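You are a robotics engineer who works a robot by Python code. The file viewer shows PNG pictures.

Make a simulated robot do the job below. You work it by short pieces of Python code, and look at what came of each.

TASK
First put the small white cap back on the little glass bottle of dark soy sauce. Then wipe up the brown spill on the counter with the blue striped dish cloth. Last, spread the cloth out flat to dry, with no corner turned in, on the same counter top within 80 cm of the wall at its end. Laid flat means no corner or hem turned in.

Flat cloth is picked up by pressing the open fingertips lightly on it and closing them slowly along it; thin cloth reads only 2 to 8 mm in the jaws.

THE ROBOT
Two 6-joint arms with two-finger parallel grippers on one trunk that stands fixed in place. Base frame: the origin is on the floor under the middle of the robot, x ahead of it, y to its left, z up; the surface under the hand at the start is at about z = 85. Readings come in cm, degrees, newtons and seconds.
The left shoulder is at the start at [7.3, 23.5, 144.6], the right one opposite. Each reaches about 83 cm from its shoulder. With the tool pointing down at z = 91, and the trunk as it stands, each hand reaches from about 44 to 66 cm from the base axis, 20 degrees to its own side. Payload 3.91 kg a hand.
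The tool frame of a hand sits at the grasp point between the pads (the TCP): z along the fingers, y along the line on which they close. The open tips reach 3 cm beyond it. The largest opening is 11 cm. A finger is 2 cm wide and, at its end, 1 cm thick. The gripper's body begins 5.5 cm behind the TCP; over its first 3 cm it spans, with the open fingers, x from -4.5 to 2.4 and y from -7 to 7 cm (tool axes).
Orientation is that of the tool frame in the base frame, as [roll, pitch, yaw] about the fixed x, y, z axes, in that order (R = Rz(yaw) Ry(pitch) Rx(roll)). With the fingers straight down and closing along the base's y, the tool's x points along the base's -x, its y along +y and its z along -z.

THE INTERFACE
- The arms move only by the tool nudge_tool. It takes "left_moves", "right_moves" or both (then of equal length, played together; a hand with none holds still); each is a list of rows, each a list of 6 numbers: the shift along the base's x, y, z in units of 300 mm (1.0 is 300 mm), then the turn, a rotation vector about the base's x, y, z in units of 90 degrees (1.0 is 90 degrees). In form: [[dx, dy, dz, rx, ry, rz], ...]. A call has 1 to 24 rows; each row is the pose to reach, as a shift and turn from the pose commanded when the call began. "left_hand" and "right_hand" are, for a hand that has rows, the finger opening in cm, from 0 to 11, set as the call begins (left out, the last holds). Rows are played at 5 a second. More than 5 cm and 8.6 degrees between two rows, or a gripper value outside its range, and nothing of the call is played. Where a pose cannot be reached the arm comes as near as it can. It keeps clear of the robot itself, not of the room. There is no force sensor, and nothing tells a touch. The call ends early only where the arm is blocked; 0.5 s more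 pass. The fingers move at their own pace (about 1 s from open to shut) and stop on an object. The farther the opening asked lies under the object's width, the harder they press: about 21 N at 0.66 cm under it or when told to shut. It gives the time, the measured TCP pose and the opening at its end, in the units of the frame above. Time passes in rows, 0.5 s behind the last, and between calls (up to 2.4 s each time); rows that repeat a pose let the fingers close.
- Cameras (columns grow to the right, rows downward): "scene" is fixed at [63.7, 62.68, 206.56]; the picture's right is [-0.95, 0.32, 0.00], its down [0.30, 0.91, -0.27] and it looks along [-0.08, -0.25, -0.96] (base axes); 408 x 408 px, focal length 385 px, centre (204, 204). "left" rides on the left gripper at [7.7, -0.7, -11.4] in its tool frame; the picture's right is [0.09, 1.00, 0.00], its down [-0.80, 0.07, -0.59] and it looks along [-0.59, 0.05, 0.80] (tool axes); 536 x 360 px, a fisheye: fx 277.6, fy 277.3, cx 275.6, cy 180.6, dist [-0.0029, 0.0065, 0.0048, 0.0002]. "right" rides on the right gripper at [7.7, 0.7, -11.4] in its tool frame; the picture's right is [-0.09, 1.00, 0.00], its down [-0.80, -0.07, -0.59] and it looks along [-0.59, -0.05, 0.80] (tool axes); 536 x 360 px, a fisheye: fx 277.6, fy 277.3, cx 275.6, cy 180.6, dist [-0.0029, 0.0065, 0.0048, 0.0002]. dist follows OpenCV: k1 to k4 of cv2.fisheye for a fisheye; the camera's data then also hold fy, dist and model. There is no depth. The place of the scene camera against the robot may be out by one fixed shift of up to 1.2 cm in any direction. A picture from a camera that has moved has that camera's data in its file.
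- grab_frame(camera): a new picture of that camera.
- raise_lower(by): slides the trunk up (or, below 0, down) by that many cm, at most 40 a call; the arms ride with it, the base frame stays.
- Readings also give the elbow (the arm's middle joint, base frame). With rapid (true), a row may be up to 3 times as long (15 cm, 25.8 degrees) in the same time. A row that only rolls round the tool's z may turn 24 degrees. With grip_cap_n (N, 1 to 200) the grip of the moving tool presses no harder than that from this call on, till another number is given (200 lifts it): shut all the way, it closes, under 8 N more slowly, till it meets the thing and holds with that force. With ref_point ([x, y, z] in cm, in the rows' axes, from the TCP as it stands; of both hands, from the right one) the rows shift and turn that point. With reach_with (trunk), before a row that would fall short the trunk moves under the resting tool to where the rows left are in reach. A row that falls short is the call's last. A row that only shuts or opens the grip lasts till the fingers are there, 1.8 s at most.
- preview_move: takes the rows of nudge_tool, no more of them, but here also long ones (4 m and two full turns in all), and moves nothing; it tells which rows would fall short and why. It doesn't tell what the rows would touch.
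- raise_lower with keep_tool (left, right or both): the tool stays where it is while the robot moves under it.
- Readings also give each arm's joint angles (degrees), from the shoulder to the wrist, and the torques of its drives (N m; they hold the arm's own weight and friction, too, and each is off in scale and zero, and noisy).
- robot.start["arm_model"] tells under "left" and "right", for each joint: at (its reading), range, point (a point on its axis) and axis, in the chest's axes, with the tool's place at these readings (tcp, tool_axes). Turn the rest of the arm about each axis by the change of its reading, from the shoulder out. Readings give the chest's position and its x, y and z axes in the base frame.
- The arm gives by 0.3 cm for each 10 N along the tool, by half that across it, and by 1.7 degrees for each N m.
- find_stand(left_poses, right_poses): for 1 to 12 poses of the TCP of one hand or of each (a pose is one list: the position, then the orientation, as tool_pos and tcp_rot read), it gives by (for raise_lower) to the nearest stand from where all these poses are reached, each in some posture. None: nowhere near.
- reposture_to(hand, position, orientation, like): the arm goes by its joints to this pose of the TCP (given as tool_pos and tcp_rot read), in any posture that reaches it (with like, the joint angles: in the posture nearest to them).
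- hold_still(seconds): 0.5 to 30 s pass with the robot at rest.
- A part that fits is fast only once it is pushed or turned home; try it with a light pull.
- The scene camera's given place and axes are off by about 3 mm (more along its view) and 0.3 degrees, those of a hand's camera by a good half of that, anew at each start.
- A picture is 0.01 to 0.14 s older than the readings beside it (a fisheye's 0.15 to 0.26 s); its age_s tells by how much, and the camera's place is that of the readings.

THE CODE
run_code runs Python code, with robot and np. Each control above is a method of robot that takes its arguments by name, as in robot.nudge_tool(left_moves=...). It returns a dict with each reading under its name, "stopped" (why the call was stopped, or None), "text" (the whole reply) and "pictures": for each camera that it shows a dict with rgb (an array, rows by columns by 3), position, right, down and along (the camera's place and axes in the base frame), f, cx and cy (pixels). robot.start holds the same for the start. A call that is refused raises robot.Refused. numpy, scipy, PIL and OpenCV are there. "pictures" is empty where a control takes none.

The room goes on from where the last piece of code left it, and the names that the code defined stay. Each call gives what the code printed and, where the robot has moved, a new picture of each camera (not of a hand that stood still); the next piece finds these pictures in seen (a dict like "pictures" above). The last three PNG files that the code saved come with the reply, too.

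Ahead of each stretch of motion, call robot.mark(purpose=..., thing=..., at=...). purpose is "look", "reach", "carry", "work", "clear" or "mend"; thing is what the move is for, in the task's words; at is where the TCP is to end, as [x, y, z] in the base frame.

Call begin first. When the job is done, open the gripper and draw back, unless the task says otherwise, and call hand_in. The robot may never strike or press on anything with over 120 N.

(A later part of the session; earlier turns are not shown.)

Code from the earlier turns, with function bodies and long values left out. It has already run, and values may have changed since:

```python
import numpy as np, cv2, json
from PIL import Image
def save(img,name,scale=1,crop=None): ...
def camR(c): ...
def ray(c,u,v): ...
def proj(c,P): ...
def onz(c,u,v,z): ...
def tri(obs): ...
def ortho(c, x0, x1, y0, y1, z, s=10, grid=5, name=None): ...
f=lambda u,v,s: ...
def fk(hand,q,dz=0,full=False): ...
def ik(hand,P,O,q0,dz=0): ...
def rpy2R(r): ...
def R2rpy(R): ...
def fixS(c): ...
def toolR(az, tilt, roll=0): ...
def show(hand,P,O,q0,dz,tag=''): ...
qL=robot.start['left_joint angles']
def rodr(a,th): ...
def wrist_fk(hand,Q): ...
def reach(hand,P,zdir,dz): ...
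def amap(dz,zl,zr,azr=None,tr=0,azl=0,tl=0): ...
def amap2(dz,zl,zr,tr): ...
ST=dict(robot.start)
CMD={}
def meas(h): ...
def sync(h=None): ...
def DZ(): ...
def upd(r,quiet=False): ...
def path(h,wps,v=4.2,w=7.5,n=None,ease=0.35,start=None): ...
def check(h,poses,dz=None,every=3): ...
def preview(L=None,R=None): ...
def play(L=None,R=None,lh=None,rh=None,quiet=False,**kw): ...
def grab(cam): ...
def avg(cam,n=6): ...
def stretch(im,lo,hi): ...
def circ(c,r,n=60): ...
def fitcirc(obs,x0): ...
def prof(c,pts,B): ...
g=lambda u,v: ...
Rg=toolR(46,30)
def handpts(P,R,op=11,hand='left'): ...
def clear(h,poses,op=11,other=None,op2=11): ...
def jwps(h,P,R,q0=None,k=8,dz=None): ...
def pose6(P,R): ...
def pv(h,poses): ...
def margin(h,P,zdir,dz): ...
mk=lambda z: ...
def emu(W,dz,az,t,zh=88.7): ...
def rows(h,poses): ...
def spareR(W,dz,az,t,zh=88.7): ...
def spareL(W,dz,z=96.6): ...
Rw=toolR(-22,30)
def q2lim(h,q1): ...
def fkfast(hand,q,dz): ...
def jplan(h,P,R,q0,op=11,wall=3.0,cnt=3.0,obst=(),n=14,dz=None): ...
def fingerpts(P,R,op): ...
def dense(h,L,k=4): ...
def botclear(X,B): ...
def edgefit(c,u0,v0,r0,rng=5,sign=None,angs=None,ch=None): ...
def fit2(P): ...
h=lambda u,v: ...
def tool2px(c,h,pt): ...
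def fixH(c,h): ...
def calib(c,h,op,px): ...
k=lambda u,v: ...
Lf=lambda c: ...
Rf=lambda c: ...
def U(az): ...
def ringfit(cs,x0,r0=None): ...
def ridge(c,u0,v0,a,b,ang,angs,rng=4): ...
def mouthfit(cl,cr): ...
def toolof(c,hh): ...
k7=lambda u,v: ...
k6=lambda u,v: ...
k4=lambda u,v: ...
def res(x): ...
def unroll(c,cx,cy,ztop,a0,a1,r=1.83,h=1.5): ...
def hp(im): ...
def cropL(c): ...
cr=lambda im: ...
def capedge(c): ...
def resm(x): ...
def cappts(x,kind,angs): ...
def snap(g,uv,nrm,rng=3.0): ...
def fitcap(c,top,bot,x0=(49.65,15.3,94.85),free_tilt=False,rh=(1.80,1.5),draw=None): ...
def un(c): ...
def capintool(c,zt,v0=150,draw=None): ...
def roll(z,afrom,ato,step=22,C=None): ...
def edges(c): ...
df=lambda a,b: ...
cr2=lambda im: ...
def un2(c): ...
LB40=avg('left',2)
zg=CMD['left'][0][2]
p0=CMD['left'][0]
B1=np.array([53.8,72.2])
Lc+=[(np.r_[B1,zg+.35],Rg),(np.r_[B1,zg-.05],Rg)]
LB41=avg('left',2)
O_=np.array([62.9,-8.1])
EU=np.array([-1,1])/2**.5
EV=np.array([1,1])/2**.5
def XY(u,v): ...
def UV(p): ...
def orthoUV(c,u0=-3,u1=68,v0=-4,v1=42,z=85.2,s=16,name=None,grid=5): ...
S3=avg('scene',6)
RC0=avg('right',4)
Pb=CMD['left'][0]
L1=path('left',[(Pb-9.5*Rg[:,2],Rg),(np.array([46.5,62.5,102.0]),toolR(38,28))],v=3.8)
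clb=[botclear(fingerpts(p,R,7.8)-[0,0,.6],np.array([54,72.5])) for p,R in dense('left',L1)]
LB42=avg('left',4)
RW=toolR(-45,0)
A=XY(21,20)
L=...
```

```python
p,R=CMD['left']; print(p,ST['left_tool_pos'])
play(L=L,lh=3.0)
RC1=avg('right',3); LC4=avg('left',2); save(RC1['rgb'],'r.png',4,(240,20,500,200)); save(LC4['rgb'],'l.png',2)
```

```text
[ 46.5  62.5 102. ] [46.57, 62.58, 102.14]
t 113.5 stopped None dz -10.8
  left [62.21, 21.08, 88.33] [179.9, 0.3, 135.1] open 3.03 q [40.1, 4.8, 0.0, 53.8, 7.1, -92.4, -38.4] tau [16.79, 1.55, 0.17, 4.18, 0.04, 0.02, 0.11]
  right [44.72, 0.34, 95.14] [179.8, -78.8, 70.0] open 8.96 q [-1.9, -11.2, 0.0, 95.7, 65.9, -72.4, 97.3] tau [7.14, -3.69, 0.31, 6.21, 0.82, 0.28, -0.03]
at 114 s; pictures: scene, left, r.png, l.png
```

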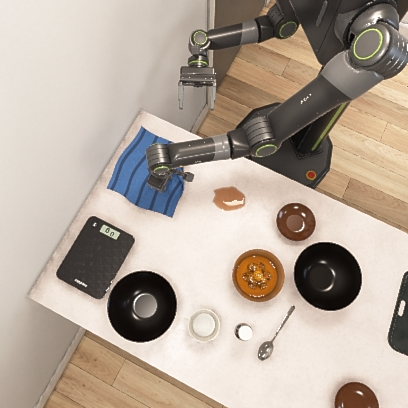

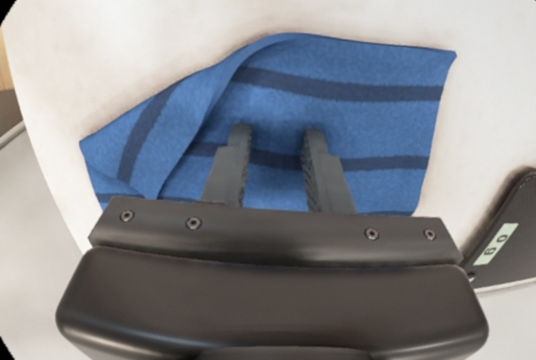

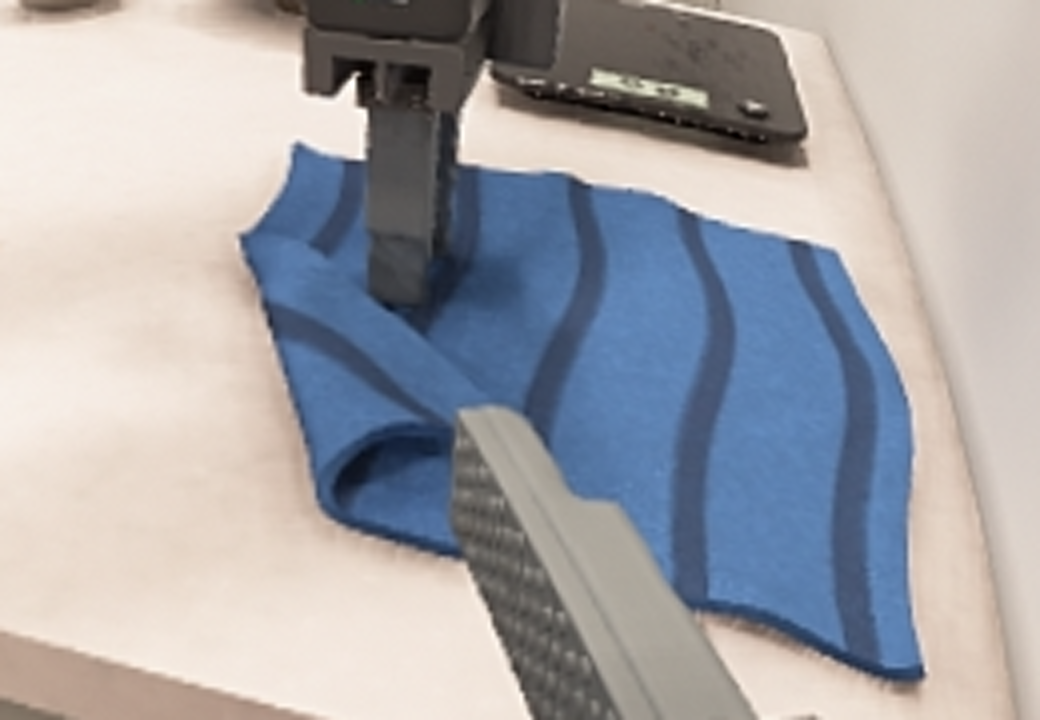

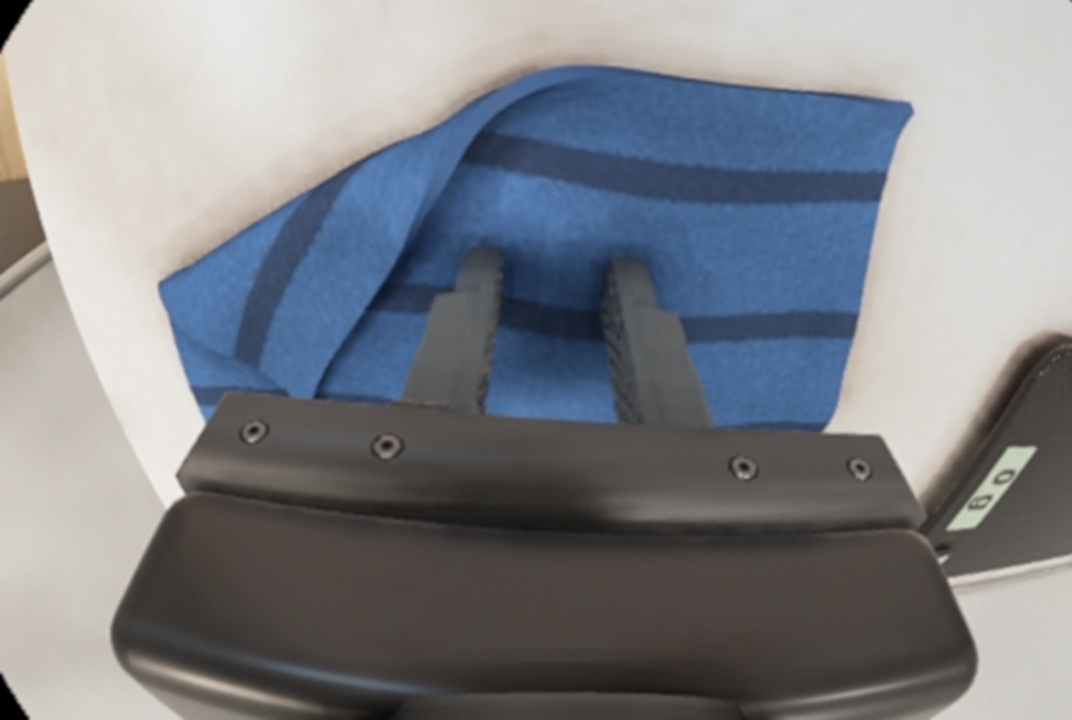

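```python
ZW=87.98
def uvpath(pts,z,R=None,v=2.4,**k): return path('left',[(np.r_[XY(*p),z],R) for p in pts],v=v,**k)
robot.mark(purpose='work',thing='brown spill (wipe with the cloth)',at=list(map(float,np.r_[XY(33,18),88.2])))
L=[(np.r_[A,ZW],RW)]+uvpath([(33,18)],ZW,RW,v=2.0,start=(np.r_[A,ZW],RW))
play(L=L)
def look(n=3,crop=(100,10,500,200)):
    global SS,RR,LL
    SS=avg('scene',n); RR=avg('right',n); LL=avg('left',2); orthoUV(SS,name='o.png',s=14); save(RR['rgb'],'r.png',3,crop); save(LL['rgb'],'l.png',2)
look()
```

```text
t 116.0 stopped None dz -10.9
  left [52.28, 28.06, 88.37] [179.9, 0.5, 135.0] open 3.03 q [21.6, 11.5, 0.0, 82.7, 12.3, -103.2, -40.8] tau [8.81, 4.11, 0.22, 3.14, -0.2, -0.5, 0.06]
  right [44.75, 0.38, 95.22] [179.8, -78.8, 69.9] open 8.96 q [-1.8, -11.1, 0.0, 95.5, 65.9, -72.3, 97.3] tau [6.47, -4.04, 0.81, 6.54, 0.79, 0.21, -0.02]
at 116 s; pictures: scene, left, o.png, r.png, l.png
```

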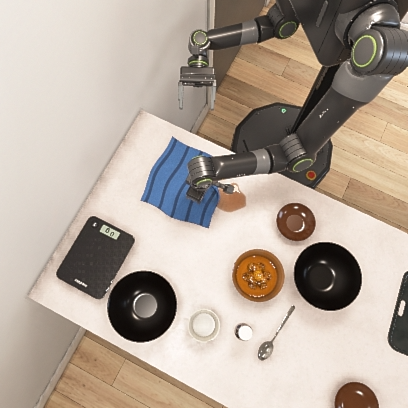

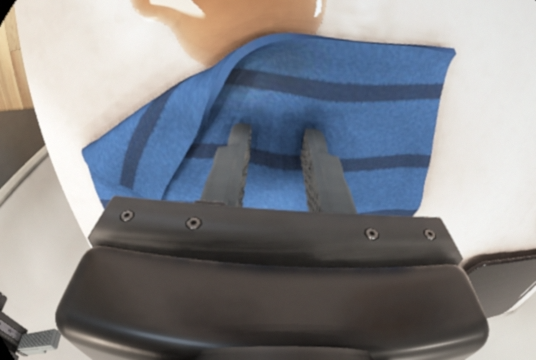

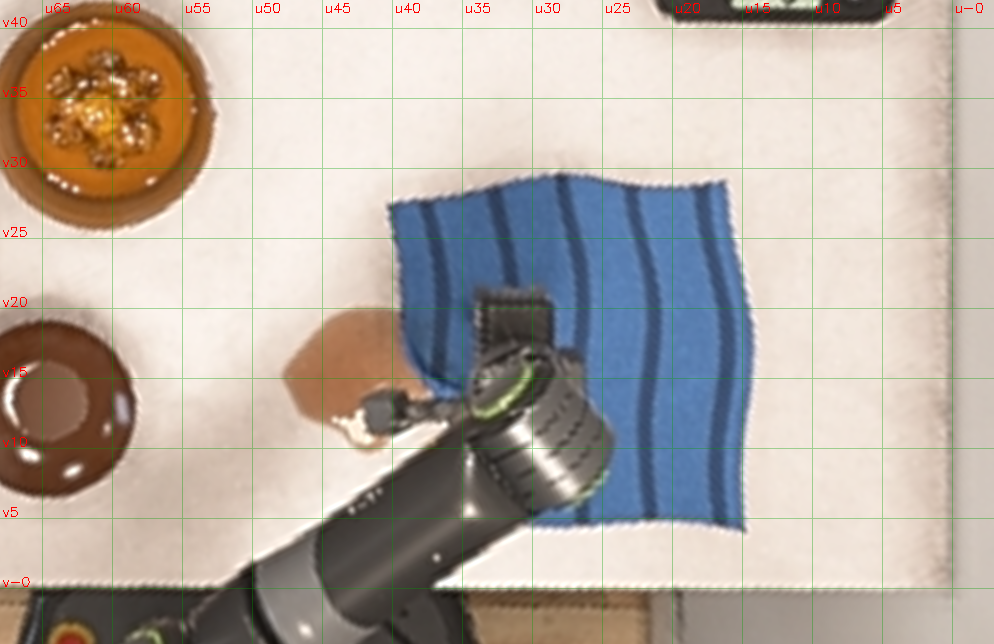

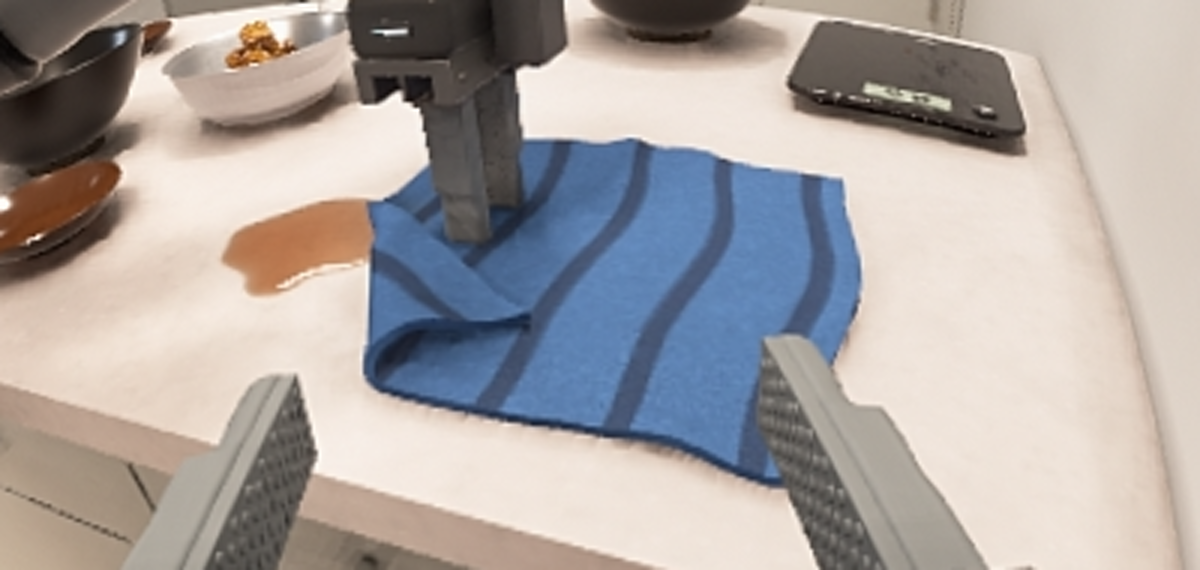

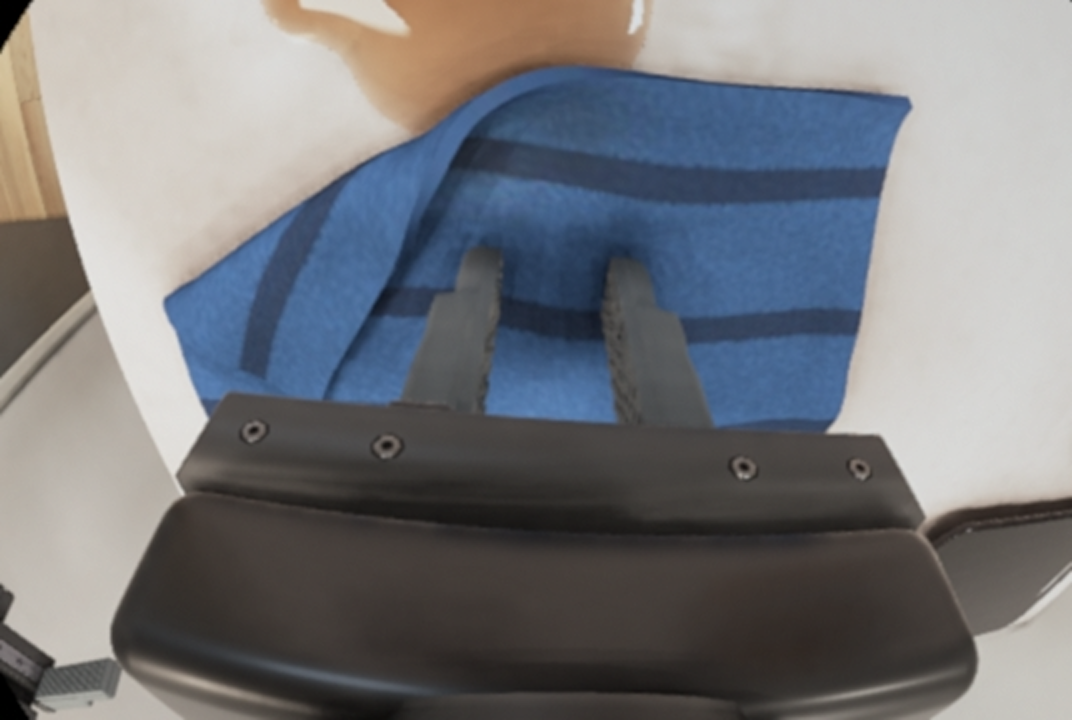

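```python
S_a=SS
robot.mark(purpose='work',thing='brown spill (wipe with the cloth)',at=list(map(float,np.r_[XY(39,16),88.3])))
play(L=uvpath([(39,16)],ZW,RW,v=0.6))
look()
```

```text
t 118.8 stopped None dz -10.9
  left [46.76, 30.79, 88.33] [179.9, 0.5, 135.0] open 3.03 q [12.7, 15.5, 0.0, 94.2, 16.3, -105.8, -40.4] tau [6.53, 4.56, 0.16, 2.69, -0.19, -0.56, 0.08]
  right [44.74, 0.39, 95.22] [179.8, -78.8, 69.9] open 8.96 q [-1.8, -11.1, 0.0, 95.5, 65.9, -72.3, 97.4] tau [6.79, -3.84, 0.48, 6.58, 0.81, 0.21, -0.01]
at 119 s; pictures: scene, left, o.png, r.png, l.png
```

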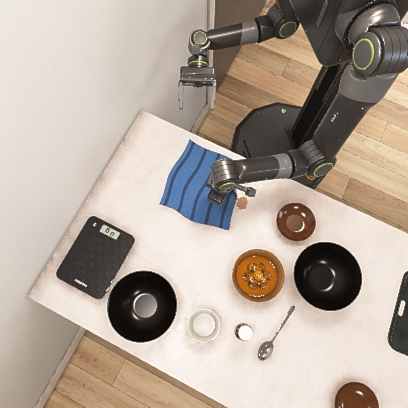

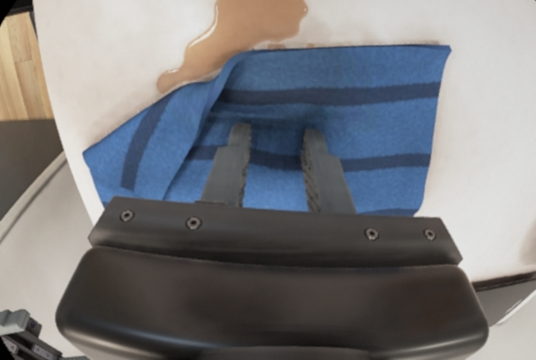

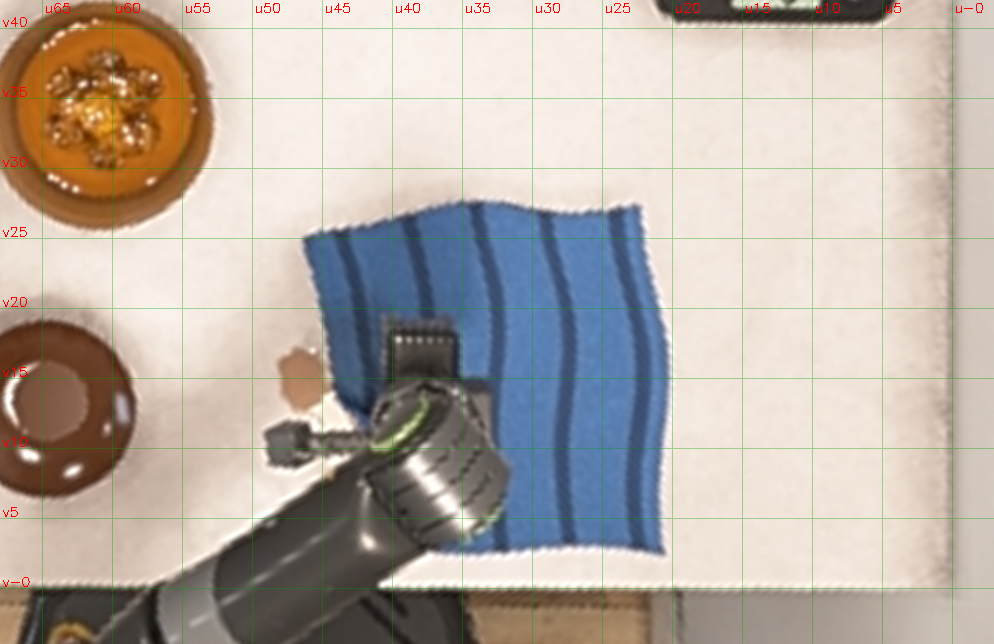

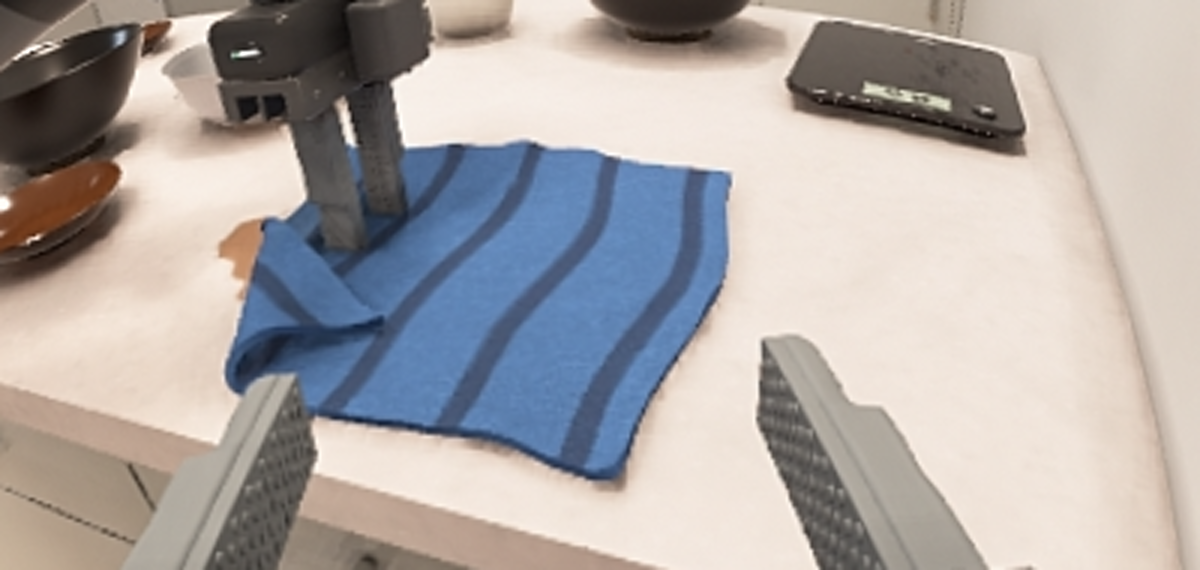

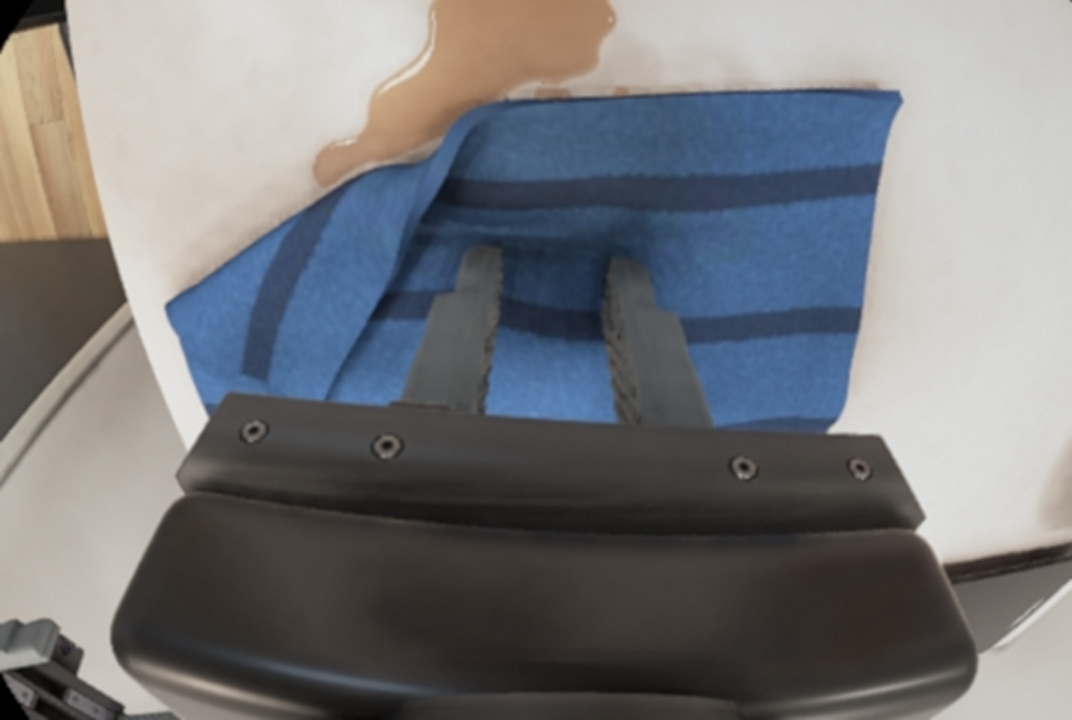

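```python
robot.mark(purpose='work',thing='brown spill (wipe with the cloth)',at=list(map(float,np.r_[XY(48.5,15),88.3])))
play(L=uvpath([(48.5,15)],ZW,RW,v=0.5))
look()
```

```text
t 123.7 stopped None dz -10.9
  left [39.4, 36.86, 88.27] [180.0, 0.5, 135.0] open 3.03 q [0.7, 27.1, 0.0, 104.3, 28.2, -102.9, -38.1] tau [3.24, 7.1, 0.16, 2.44, -0.3, -0.51, 0.11]
  right [44.74, 0.41, 95.22] [179.8, -78.8, 69.9] open 8.96 q [-1.7, -11.1, 0.0, 95.4, 65.9, -72.3, 97.4] tau [7.17, -3.97, 0.57, 6.65, 0.8, 0.25, -0.05]
at 124 s; pictures: scene, left, o.png, r.png, l.png
```

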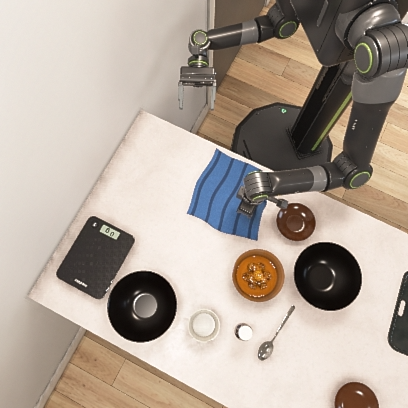

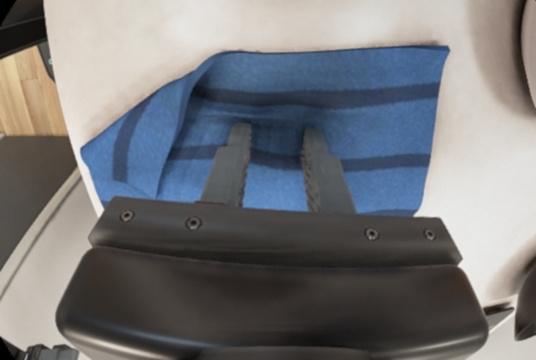

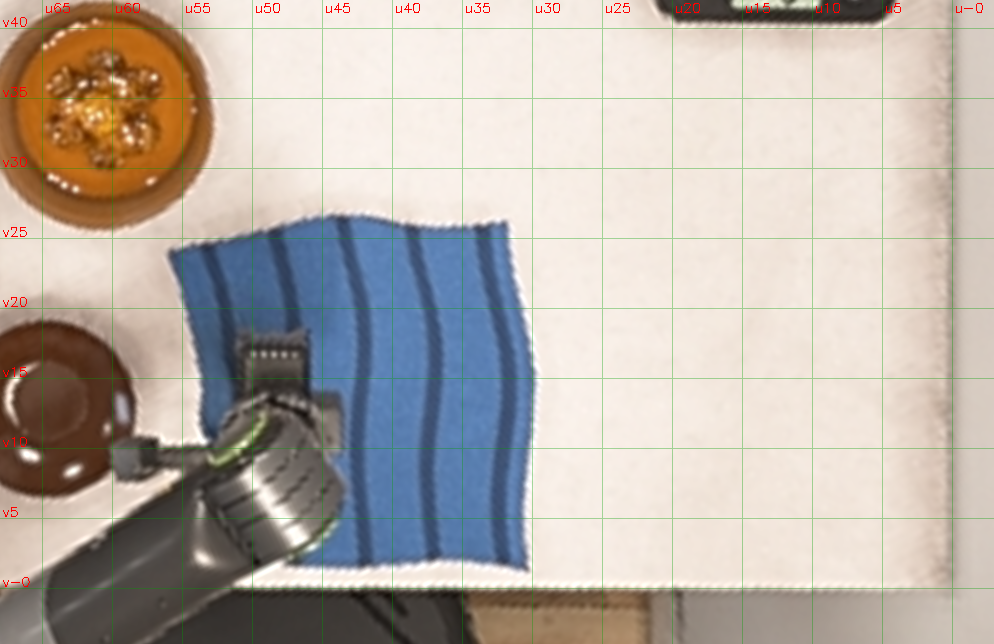

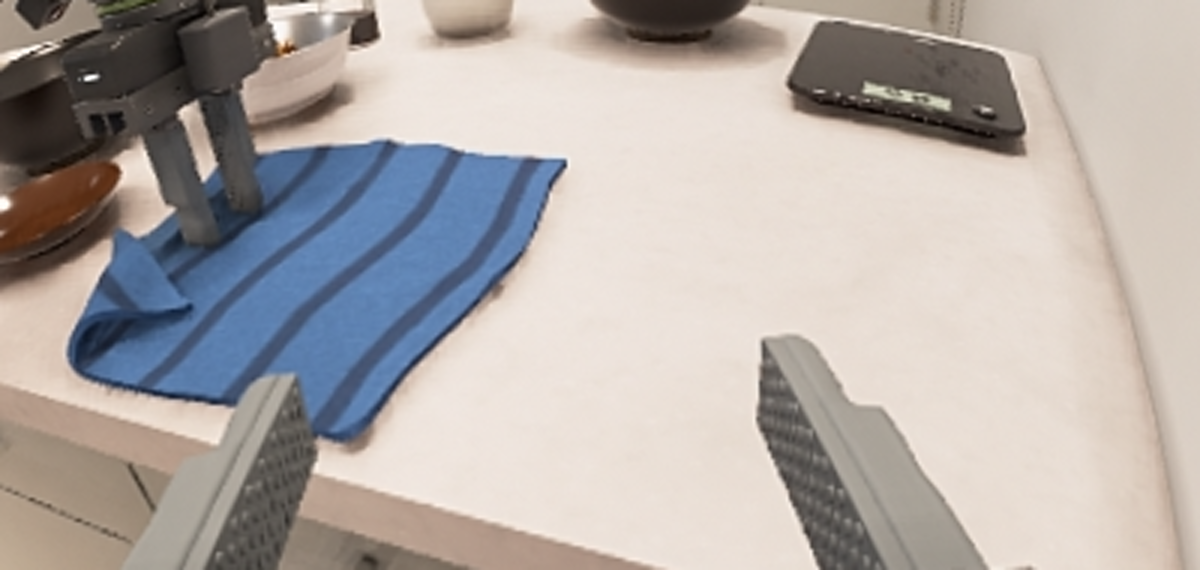

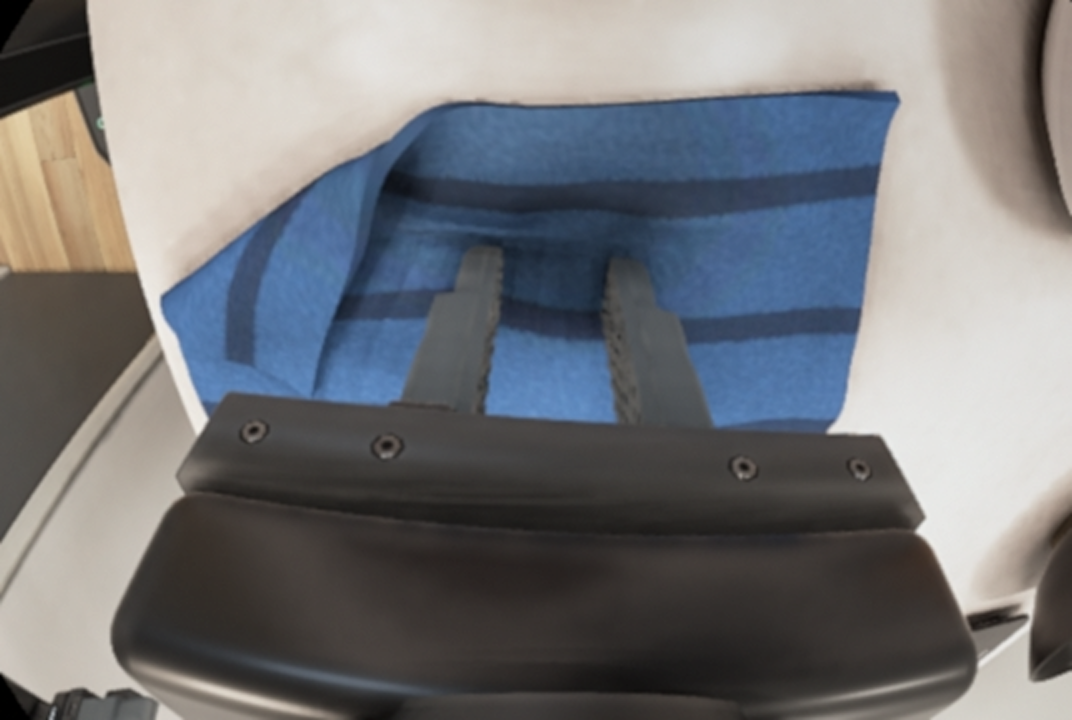

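```python
robot.mark(purpose='work',thing='brown spill (wipe back with the cloth)',at=list(map(float,np.r_[XY(39,16.5),88.3])))
play(L=uvpath([(39,16.5)],ZW,RW,v=0.6))
look()
```

```text
t 127.8 stopped None dz -10.9
  left [46.94, 31.27, 88.3] [180.0, 0.1, 135.2] open 3.03 q [13.3, 16.1, 0.0, 93.2, 16.6, -105.7, -40.6] tau [9.21, 2.43, 0.21, 2.94, 0.17, 0.5, 0.06]
  right [44.71, 0.43, 95.25] [179.6, -78.9, 70.1] open 8.96 q [-1.7, -11.1, 0.0, 95.4, 65.9, -72.3, 97.4] tau [6.26, -4.31, 0.48, 6.84, 0.82, 0.24, -0.02]
at 128 s; pictures: scene, left, o.png, r.png, l.png
```

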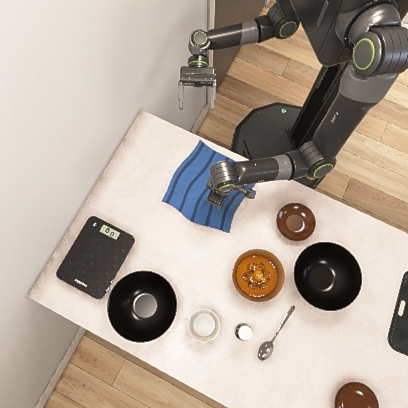

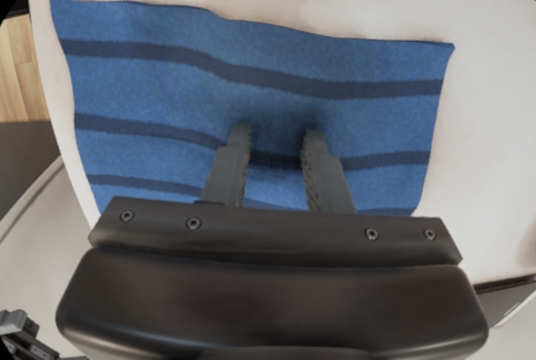

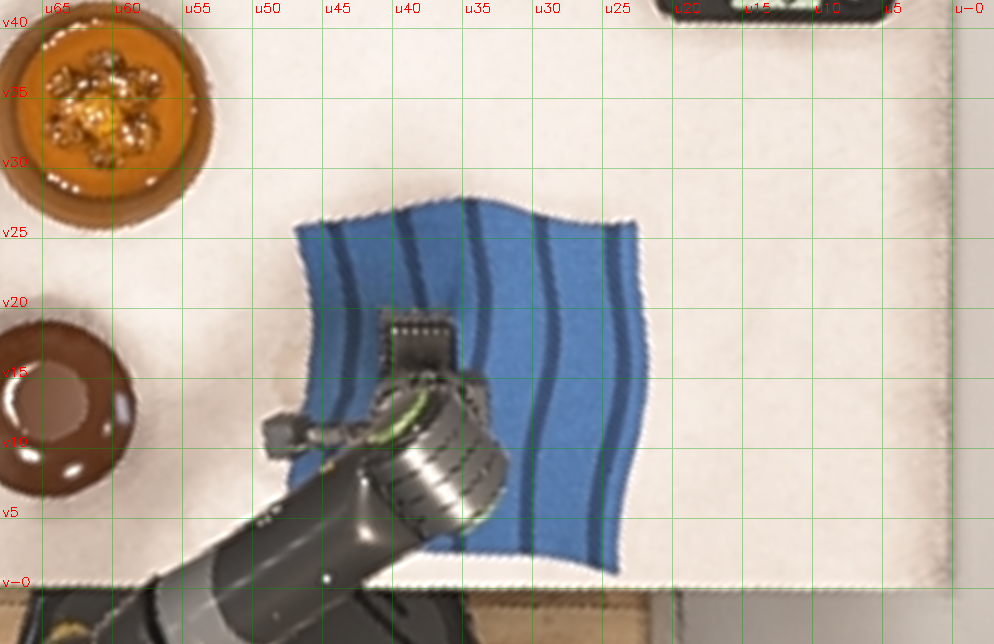

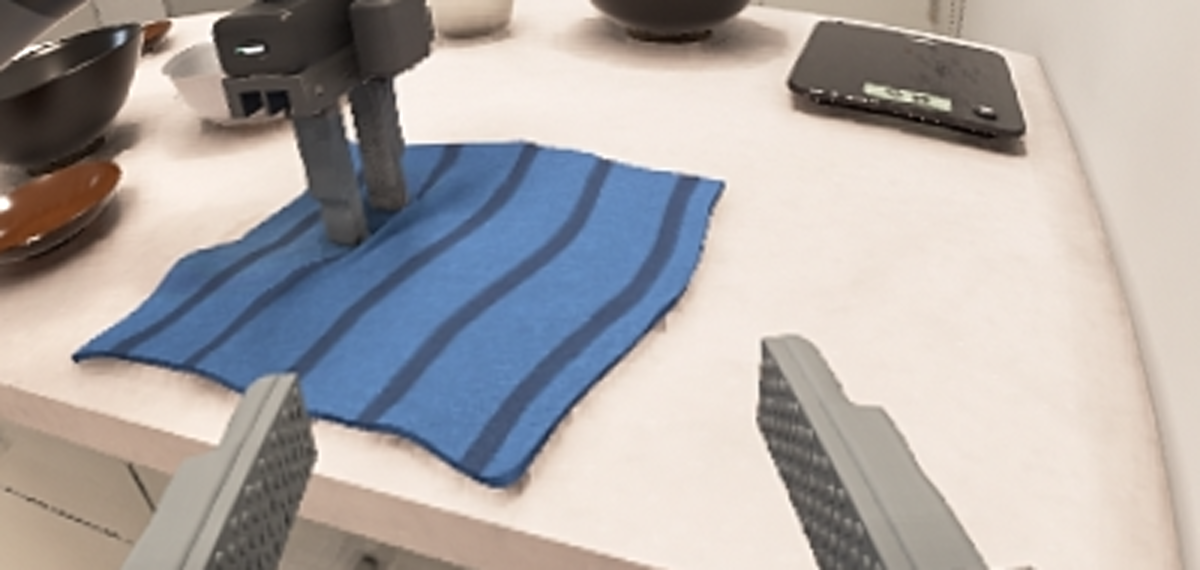

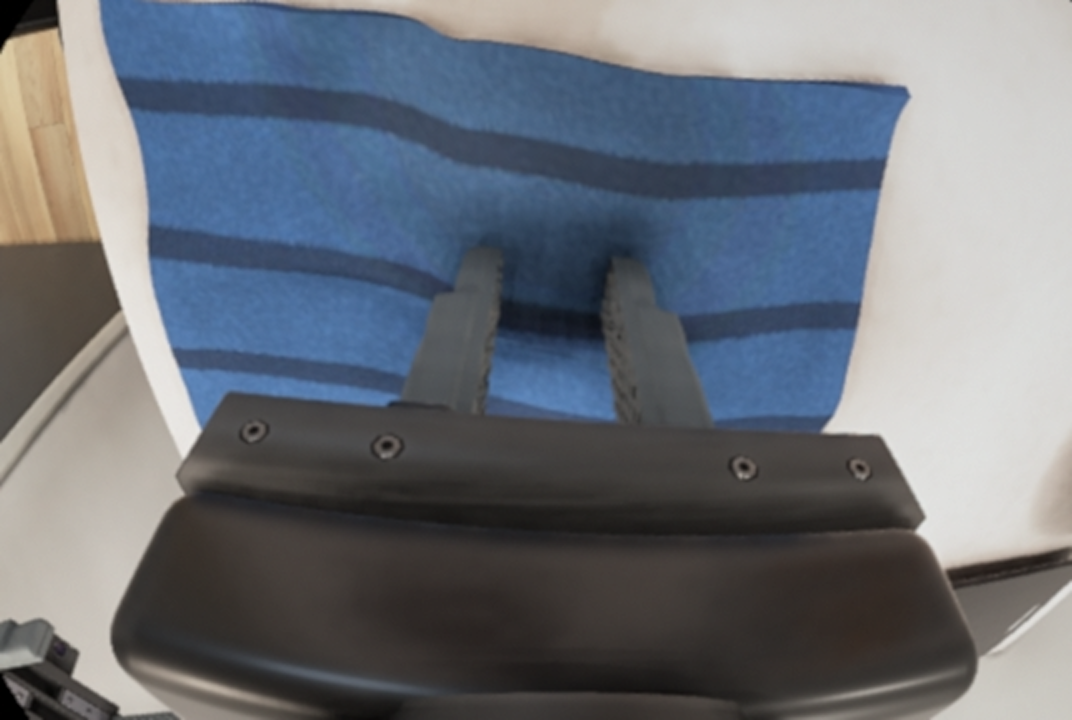

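```python
robot.mark(purpose='work',thing='blue striped dish cloth (finish the wipe and draw it to its drying place)',at=list(map(float,np.r_[XY(25.5,20.5),88.3])))
play(L=uvpath([(34,17.5),(25.5,20.5)],ZW,RW,v=0.8))
look(crop=(100,10,500,220))
```

```text
t 132.0 stopped None dz -10.9
  left [59.39, 24.73, 88.28] [180.0, 0.0, 135.2] open 3.03 q [34.1, 8.1, 0.0, 63.3, 9.3, -96.5, -40.3] tau [13.81, 1.71, 0.19, 3.3, 0.09, 0.6, 0.07]
  right [44.7, 0.39, 95.24] [179.8, -78.8, 70.0] open 8.96 q [-1.8, -11.1, 0.0, 95.5, 65.9, -72.3, 97.4] tau [6.51, -4.12, 0.64, 6.56, 0.78, 0.22, -0.07]
at 132 s; pictures: scene, left, o.png, r.png, l.png
```

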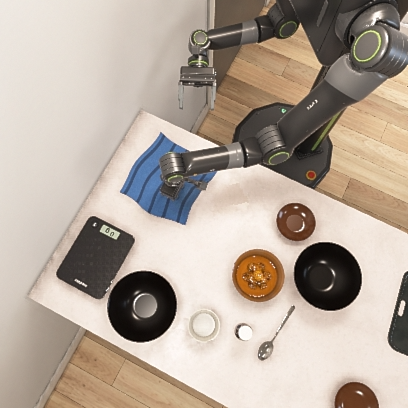

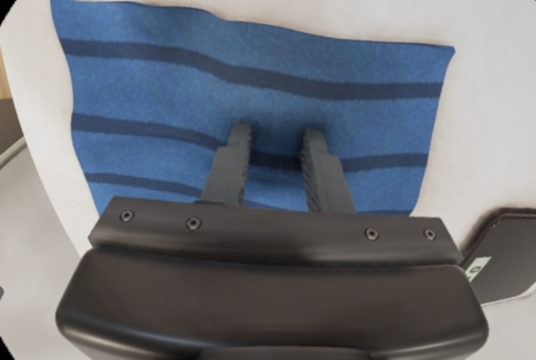

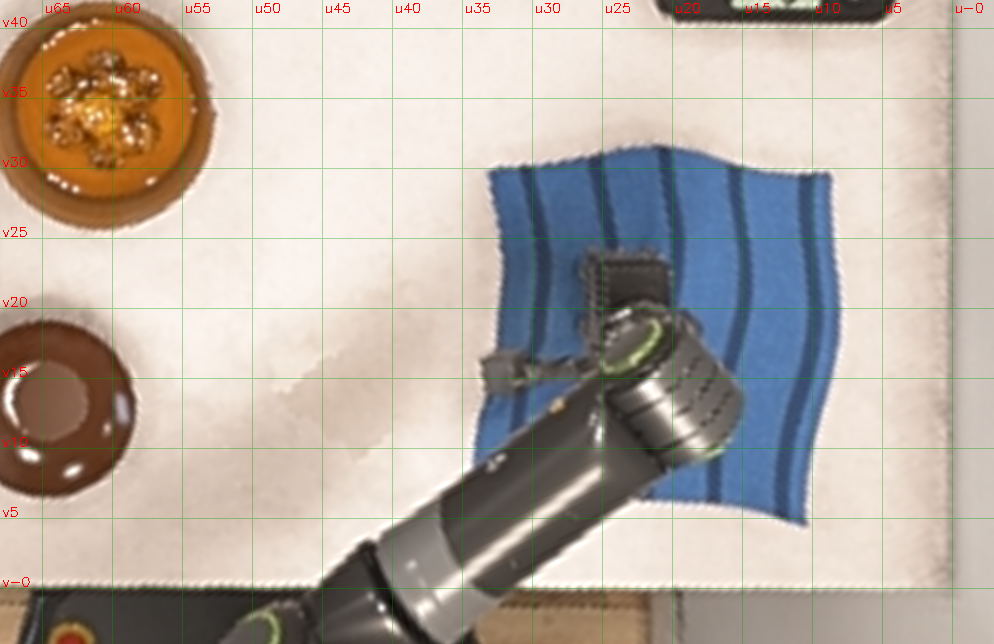

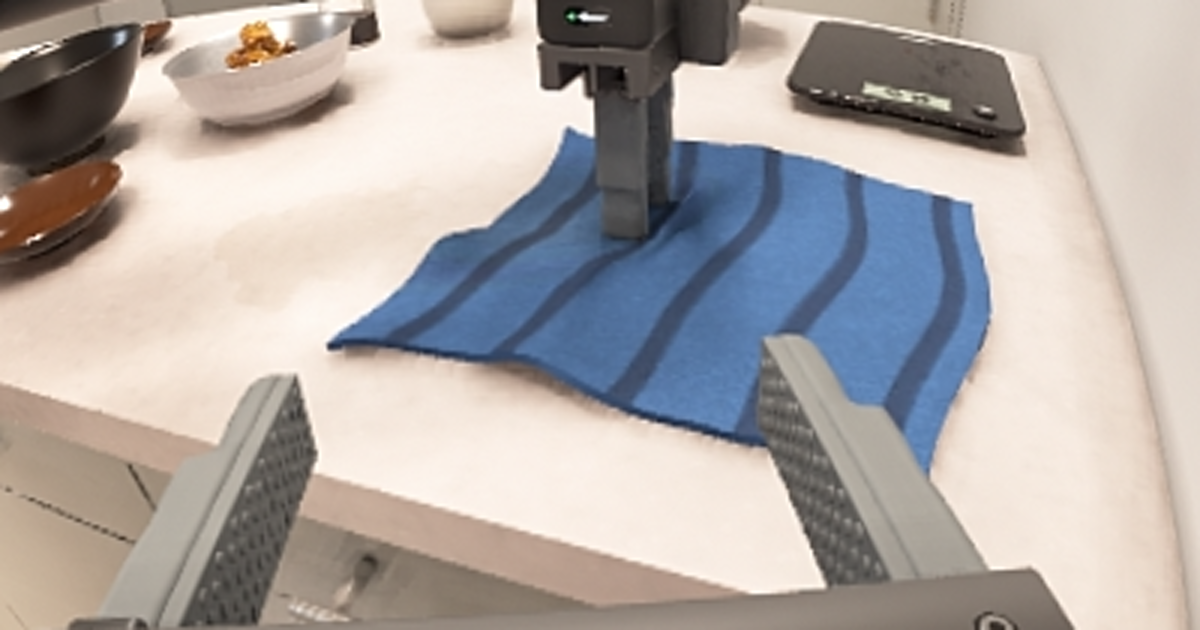

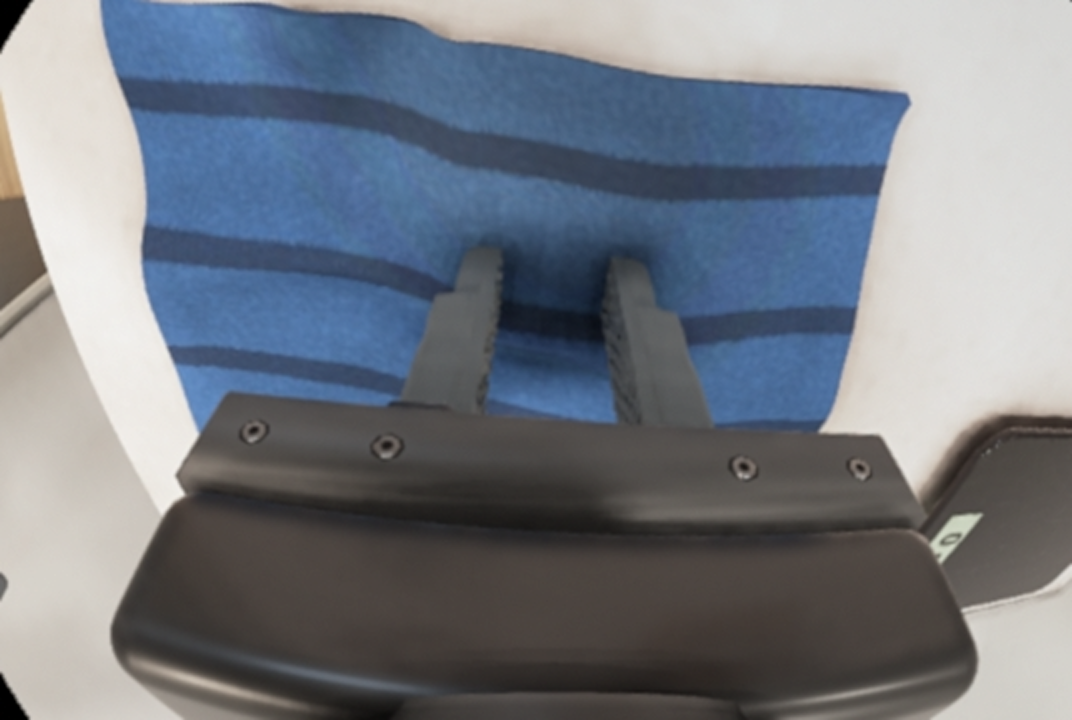

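```python
RR=avg('right',10); SS=avg('scene',10); R_w1,S_w1=RR,SS
def enh(im,box):
    x0,y0,x1,y1=box; a=im[y0:y1,x0:x1].astype(np.float32); m=np.median(a.reshape(-1,3),0); return np.clip(170+(a-m)*7,0,255).astype(np.uint8)
o1=orthoUV(Rf(RR),u0=30,u1=58,v0=2,v1=26,z=85,s=22,grid=0); o2=orthoUV(SS,u0=30,u1=58,v0=2,v1=26,z=85,s=22,grid=0)
def chroma(o):
    o=o.astype(np.float32); c=(o[...,0]-o[...,2])/o.mean(2); c=c-np.median(c); return np.dstack([np.clip(128-c*2500,0,255).astype(np.uint8)]*3)
H,Wd=o1.shape[:2]
Image.fromarray(np.vstack([np.hstack([enh(o1,(0,0,Wd,H)),enh(o2,(0,0,Wd,H))]),np.hstack([chroma(o1),chroma(o2)])])).save('e.png')
def samp(c,u,v):
    p=proj(c,np.r_[XY(u,v),85]); x,y=int(round(p[0])),int(round(p[1])); return c['rgb'][y-1:y+2,x-1:x+2].reshape(-1,3).mean(0).round(1)
for uv in ((46,15),(50,15),(42,19),(42,22),(42,10.3),(42,7)): print(uv,samp(Rf(RR),*uv),samp(SS,*uv))
```

```text
(46, 15) [233.9 217.7 202.7] [221.1 201.9 186.7]
(50, 15) [241.9 230.6 219.4] [239.2 226.6 215.1]
(42, 19) [235.4 221.6 208. ] [229.6 212.1 197.3]
(42, 22) [243.  233.7 225.3] [244.8 234.6 225.7]
(42, 10.3) [229.8 213.1 197.3] [222.6 203.7 188. ]
(42, 7) [236.6 222.8 210.3] [235.8 222.3 209.9]
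at 132 s; pictures: e.png
```

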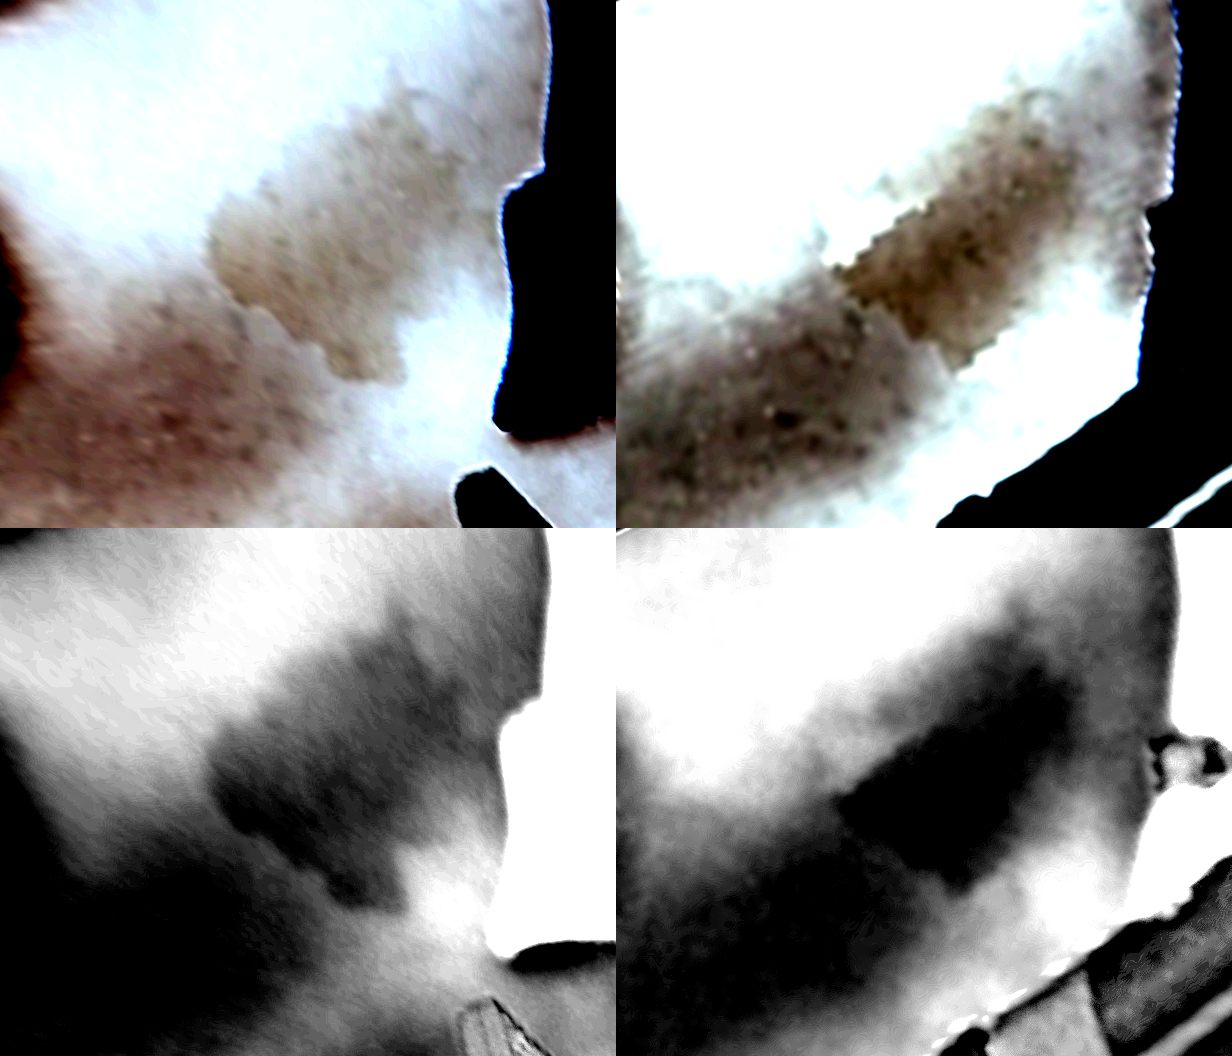

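```python
upd(robot.hold_still(seconds=20),quiet=True)
R_w2=avg('right',10); S_w2=avg('scene',10)
def ratio(a,b,fix=lambda c:c):
    A=orthoUV(fix(a),u0=30,u1=58,v0=2,v1=26,z=85,s=22,grid=0).astype(np.float32); B=orthoUV(fix(b),u0=30,u1=58,v0=2,v1=26,z=85,s=22,grid=0).astype(np.float32)
    r=A/(B+1e-3); r/=np.median(r.reshape(-1,3),0); return np.clip(128+(r-1)*2000,0,255).astype(np.uint8)
o1=orthoUV(Rf(R_w2),u0=30,u1=58,v0=2,v1=26,z=85,s=22,grid=0); o2=orthoUV(S_w2,u0=30,u1=58,v0=2,v1=26,z=85,s=22,grid=0)
Image.fromarray(np.vstack([np.hstack([enh(o1,(0,0,Wd,H)),enh(o2,(0,0,Wd,H))]),np.hstack([ratio(R_w2,R_w1,Rf),ratio(S_w2,S_w1)])])).save('e.png')
for uv in ((46,15),(50,15),(42,19),(42,22),(42,10.3),(42,7)): print(uv,samp(Rf(R_w2),*uv),samp(S_w2,*uv))
print('full spill',samp(Rf(RC0),42,16),samp(Rf(RC0),42,23))
```

```text
(46, 15) [246.2 232.9 221. ] [227.1 209.9 196.9]
(50, 15) [250.2 239.4 228.2] [239.7 226.9 215.2]
(42, 19) [247.3 235.9 224.8] [233.  217.8 204.9]
(42, 22) [251.2 242.7 234.8] [244.8 234.6 225.6]
(42, 10.3) [242.9 228.  215. ] [227.8 210.4 197.4]
(42, 7) [245.8 232.2 219. ] [235.7 222.2 210.4]
full spill [214.7 138.3  89.2] [251.  243.3 236. ]
at 152 s; pictures: scene, e.png
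```

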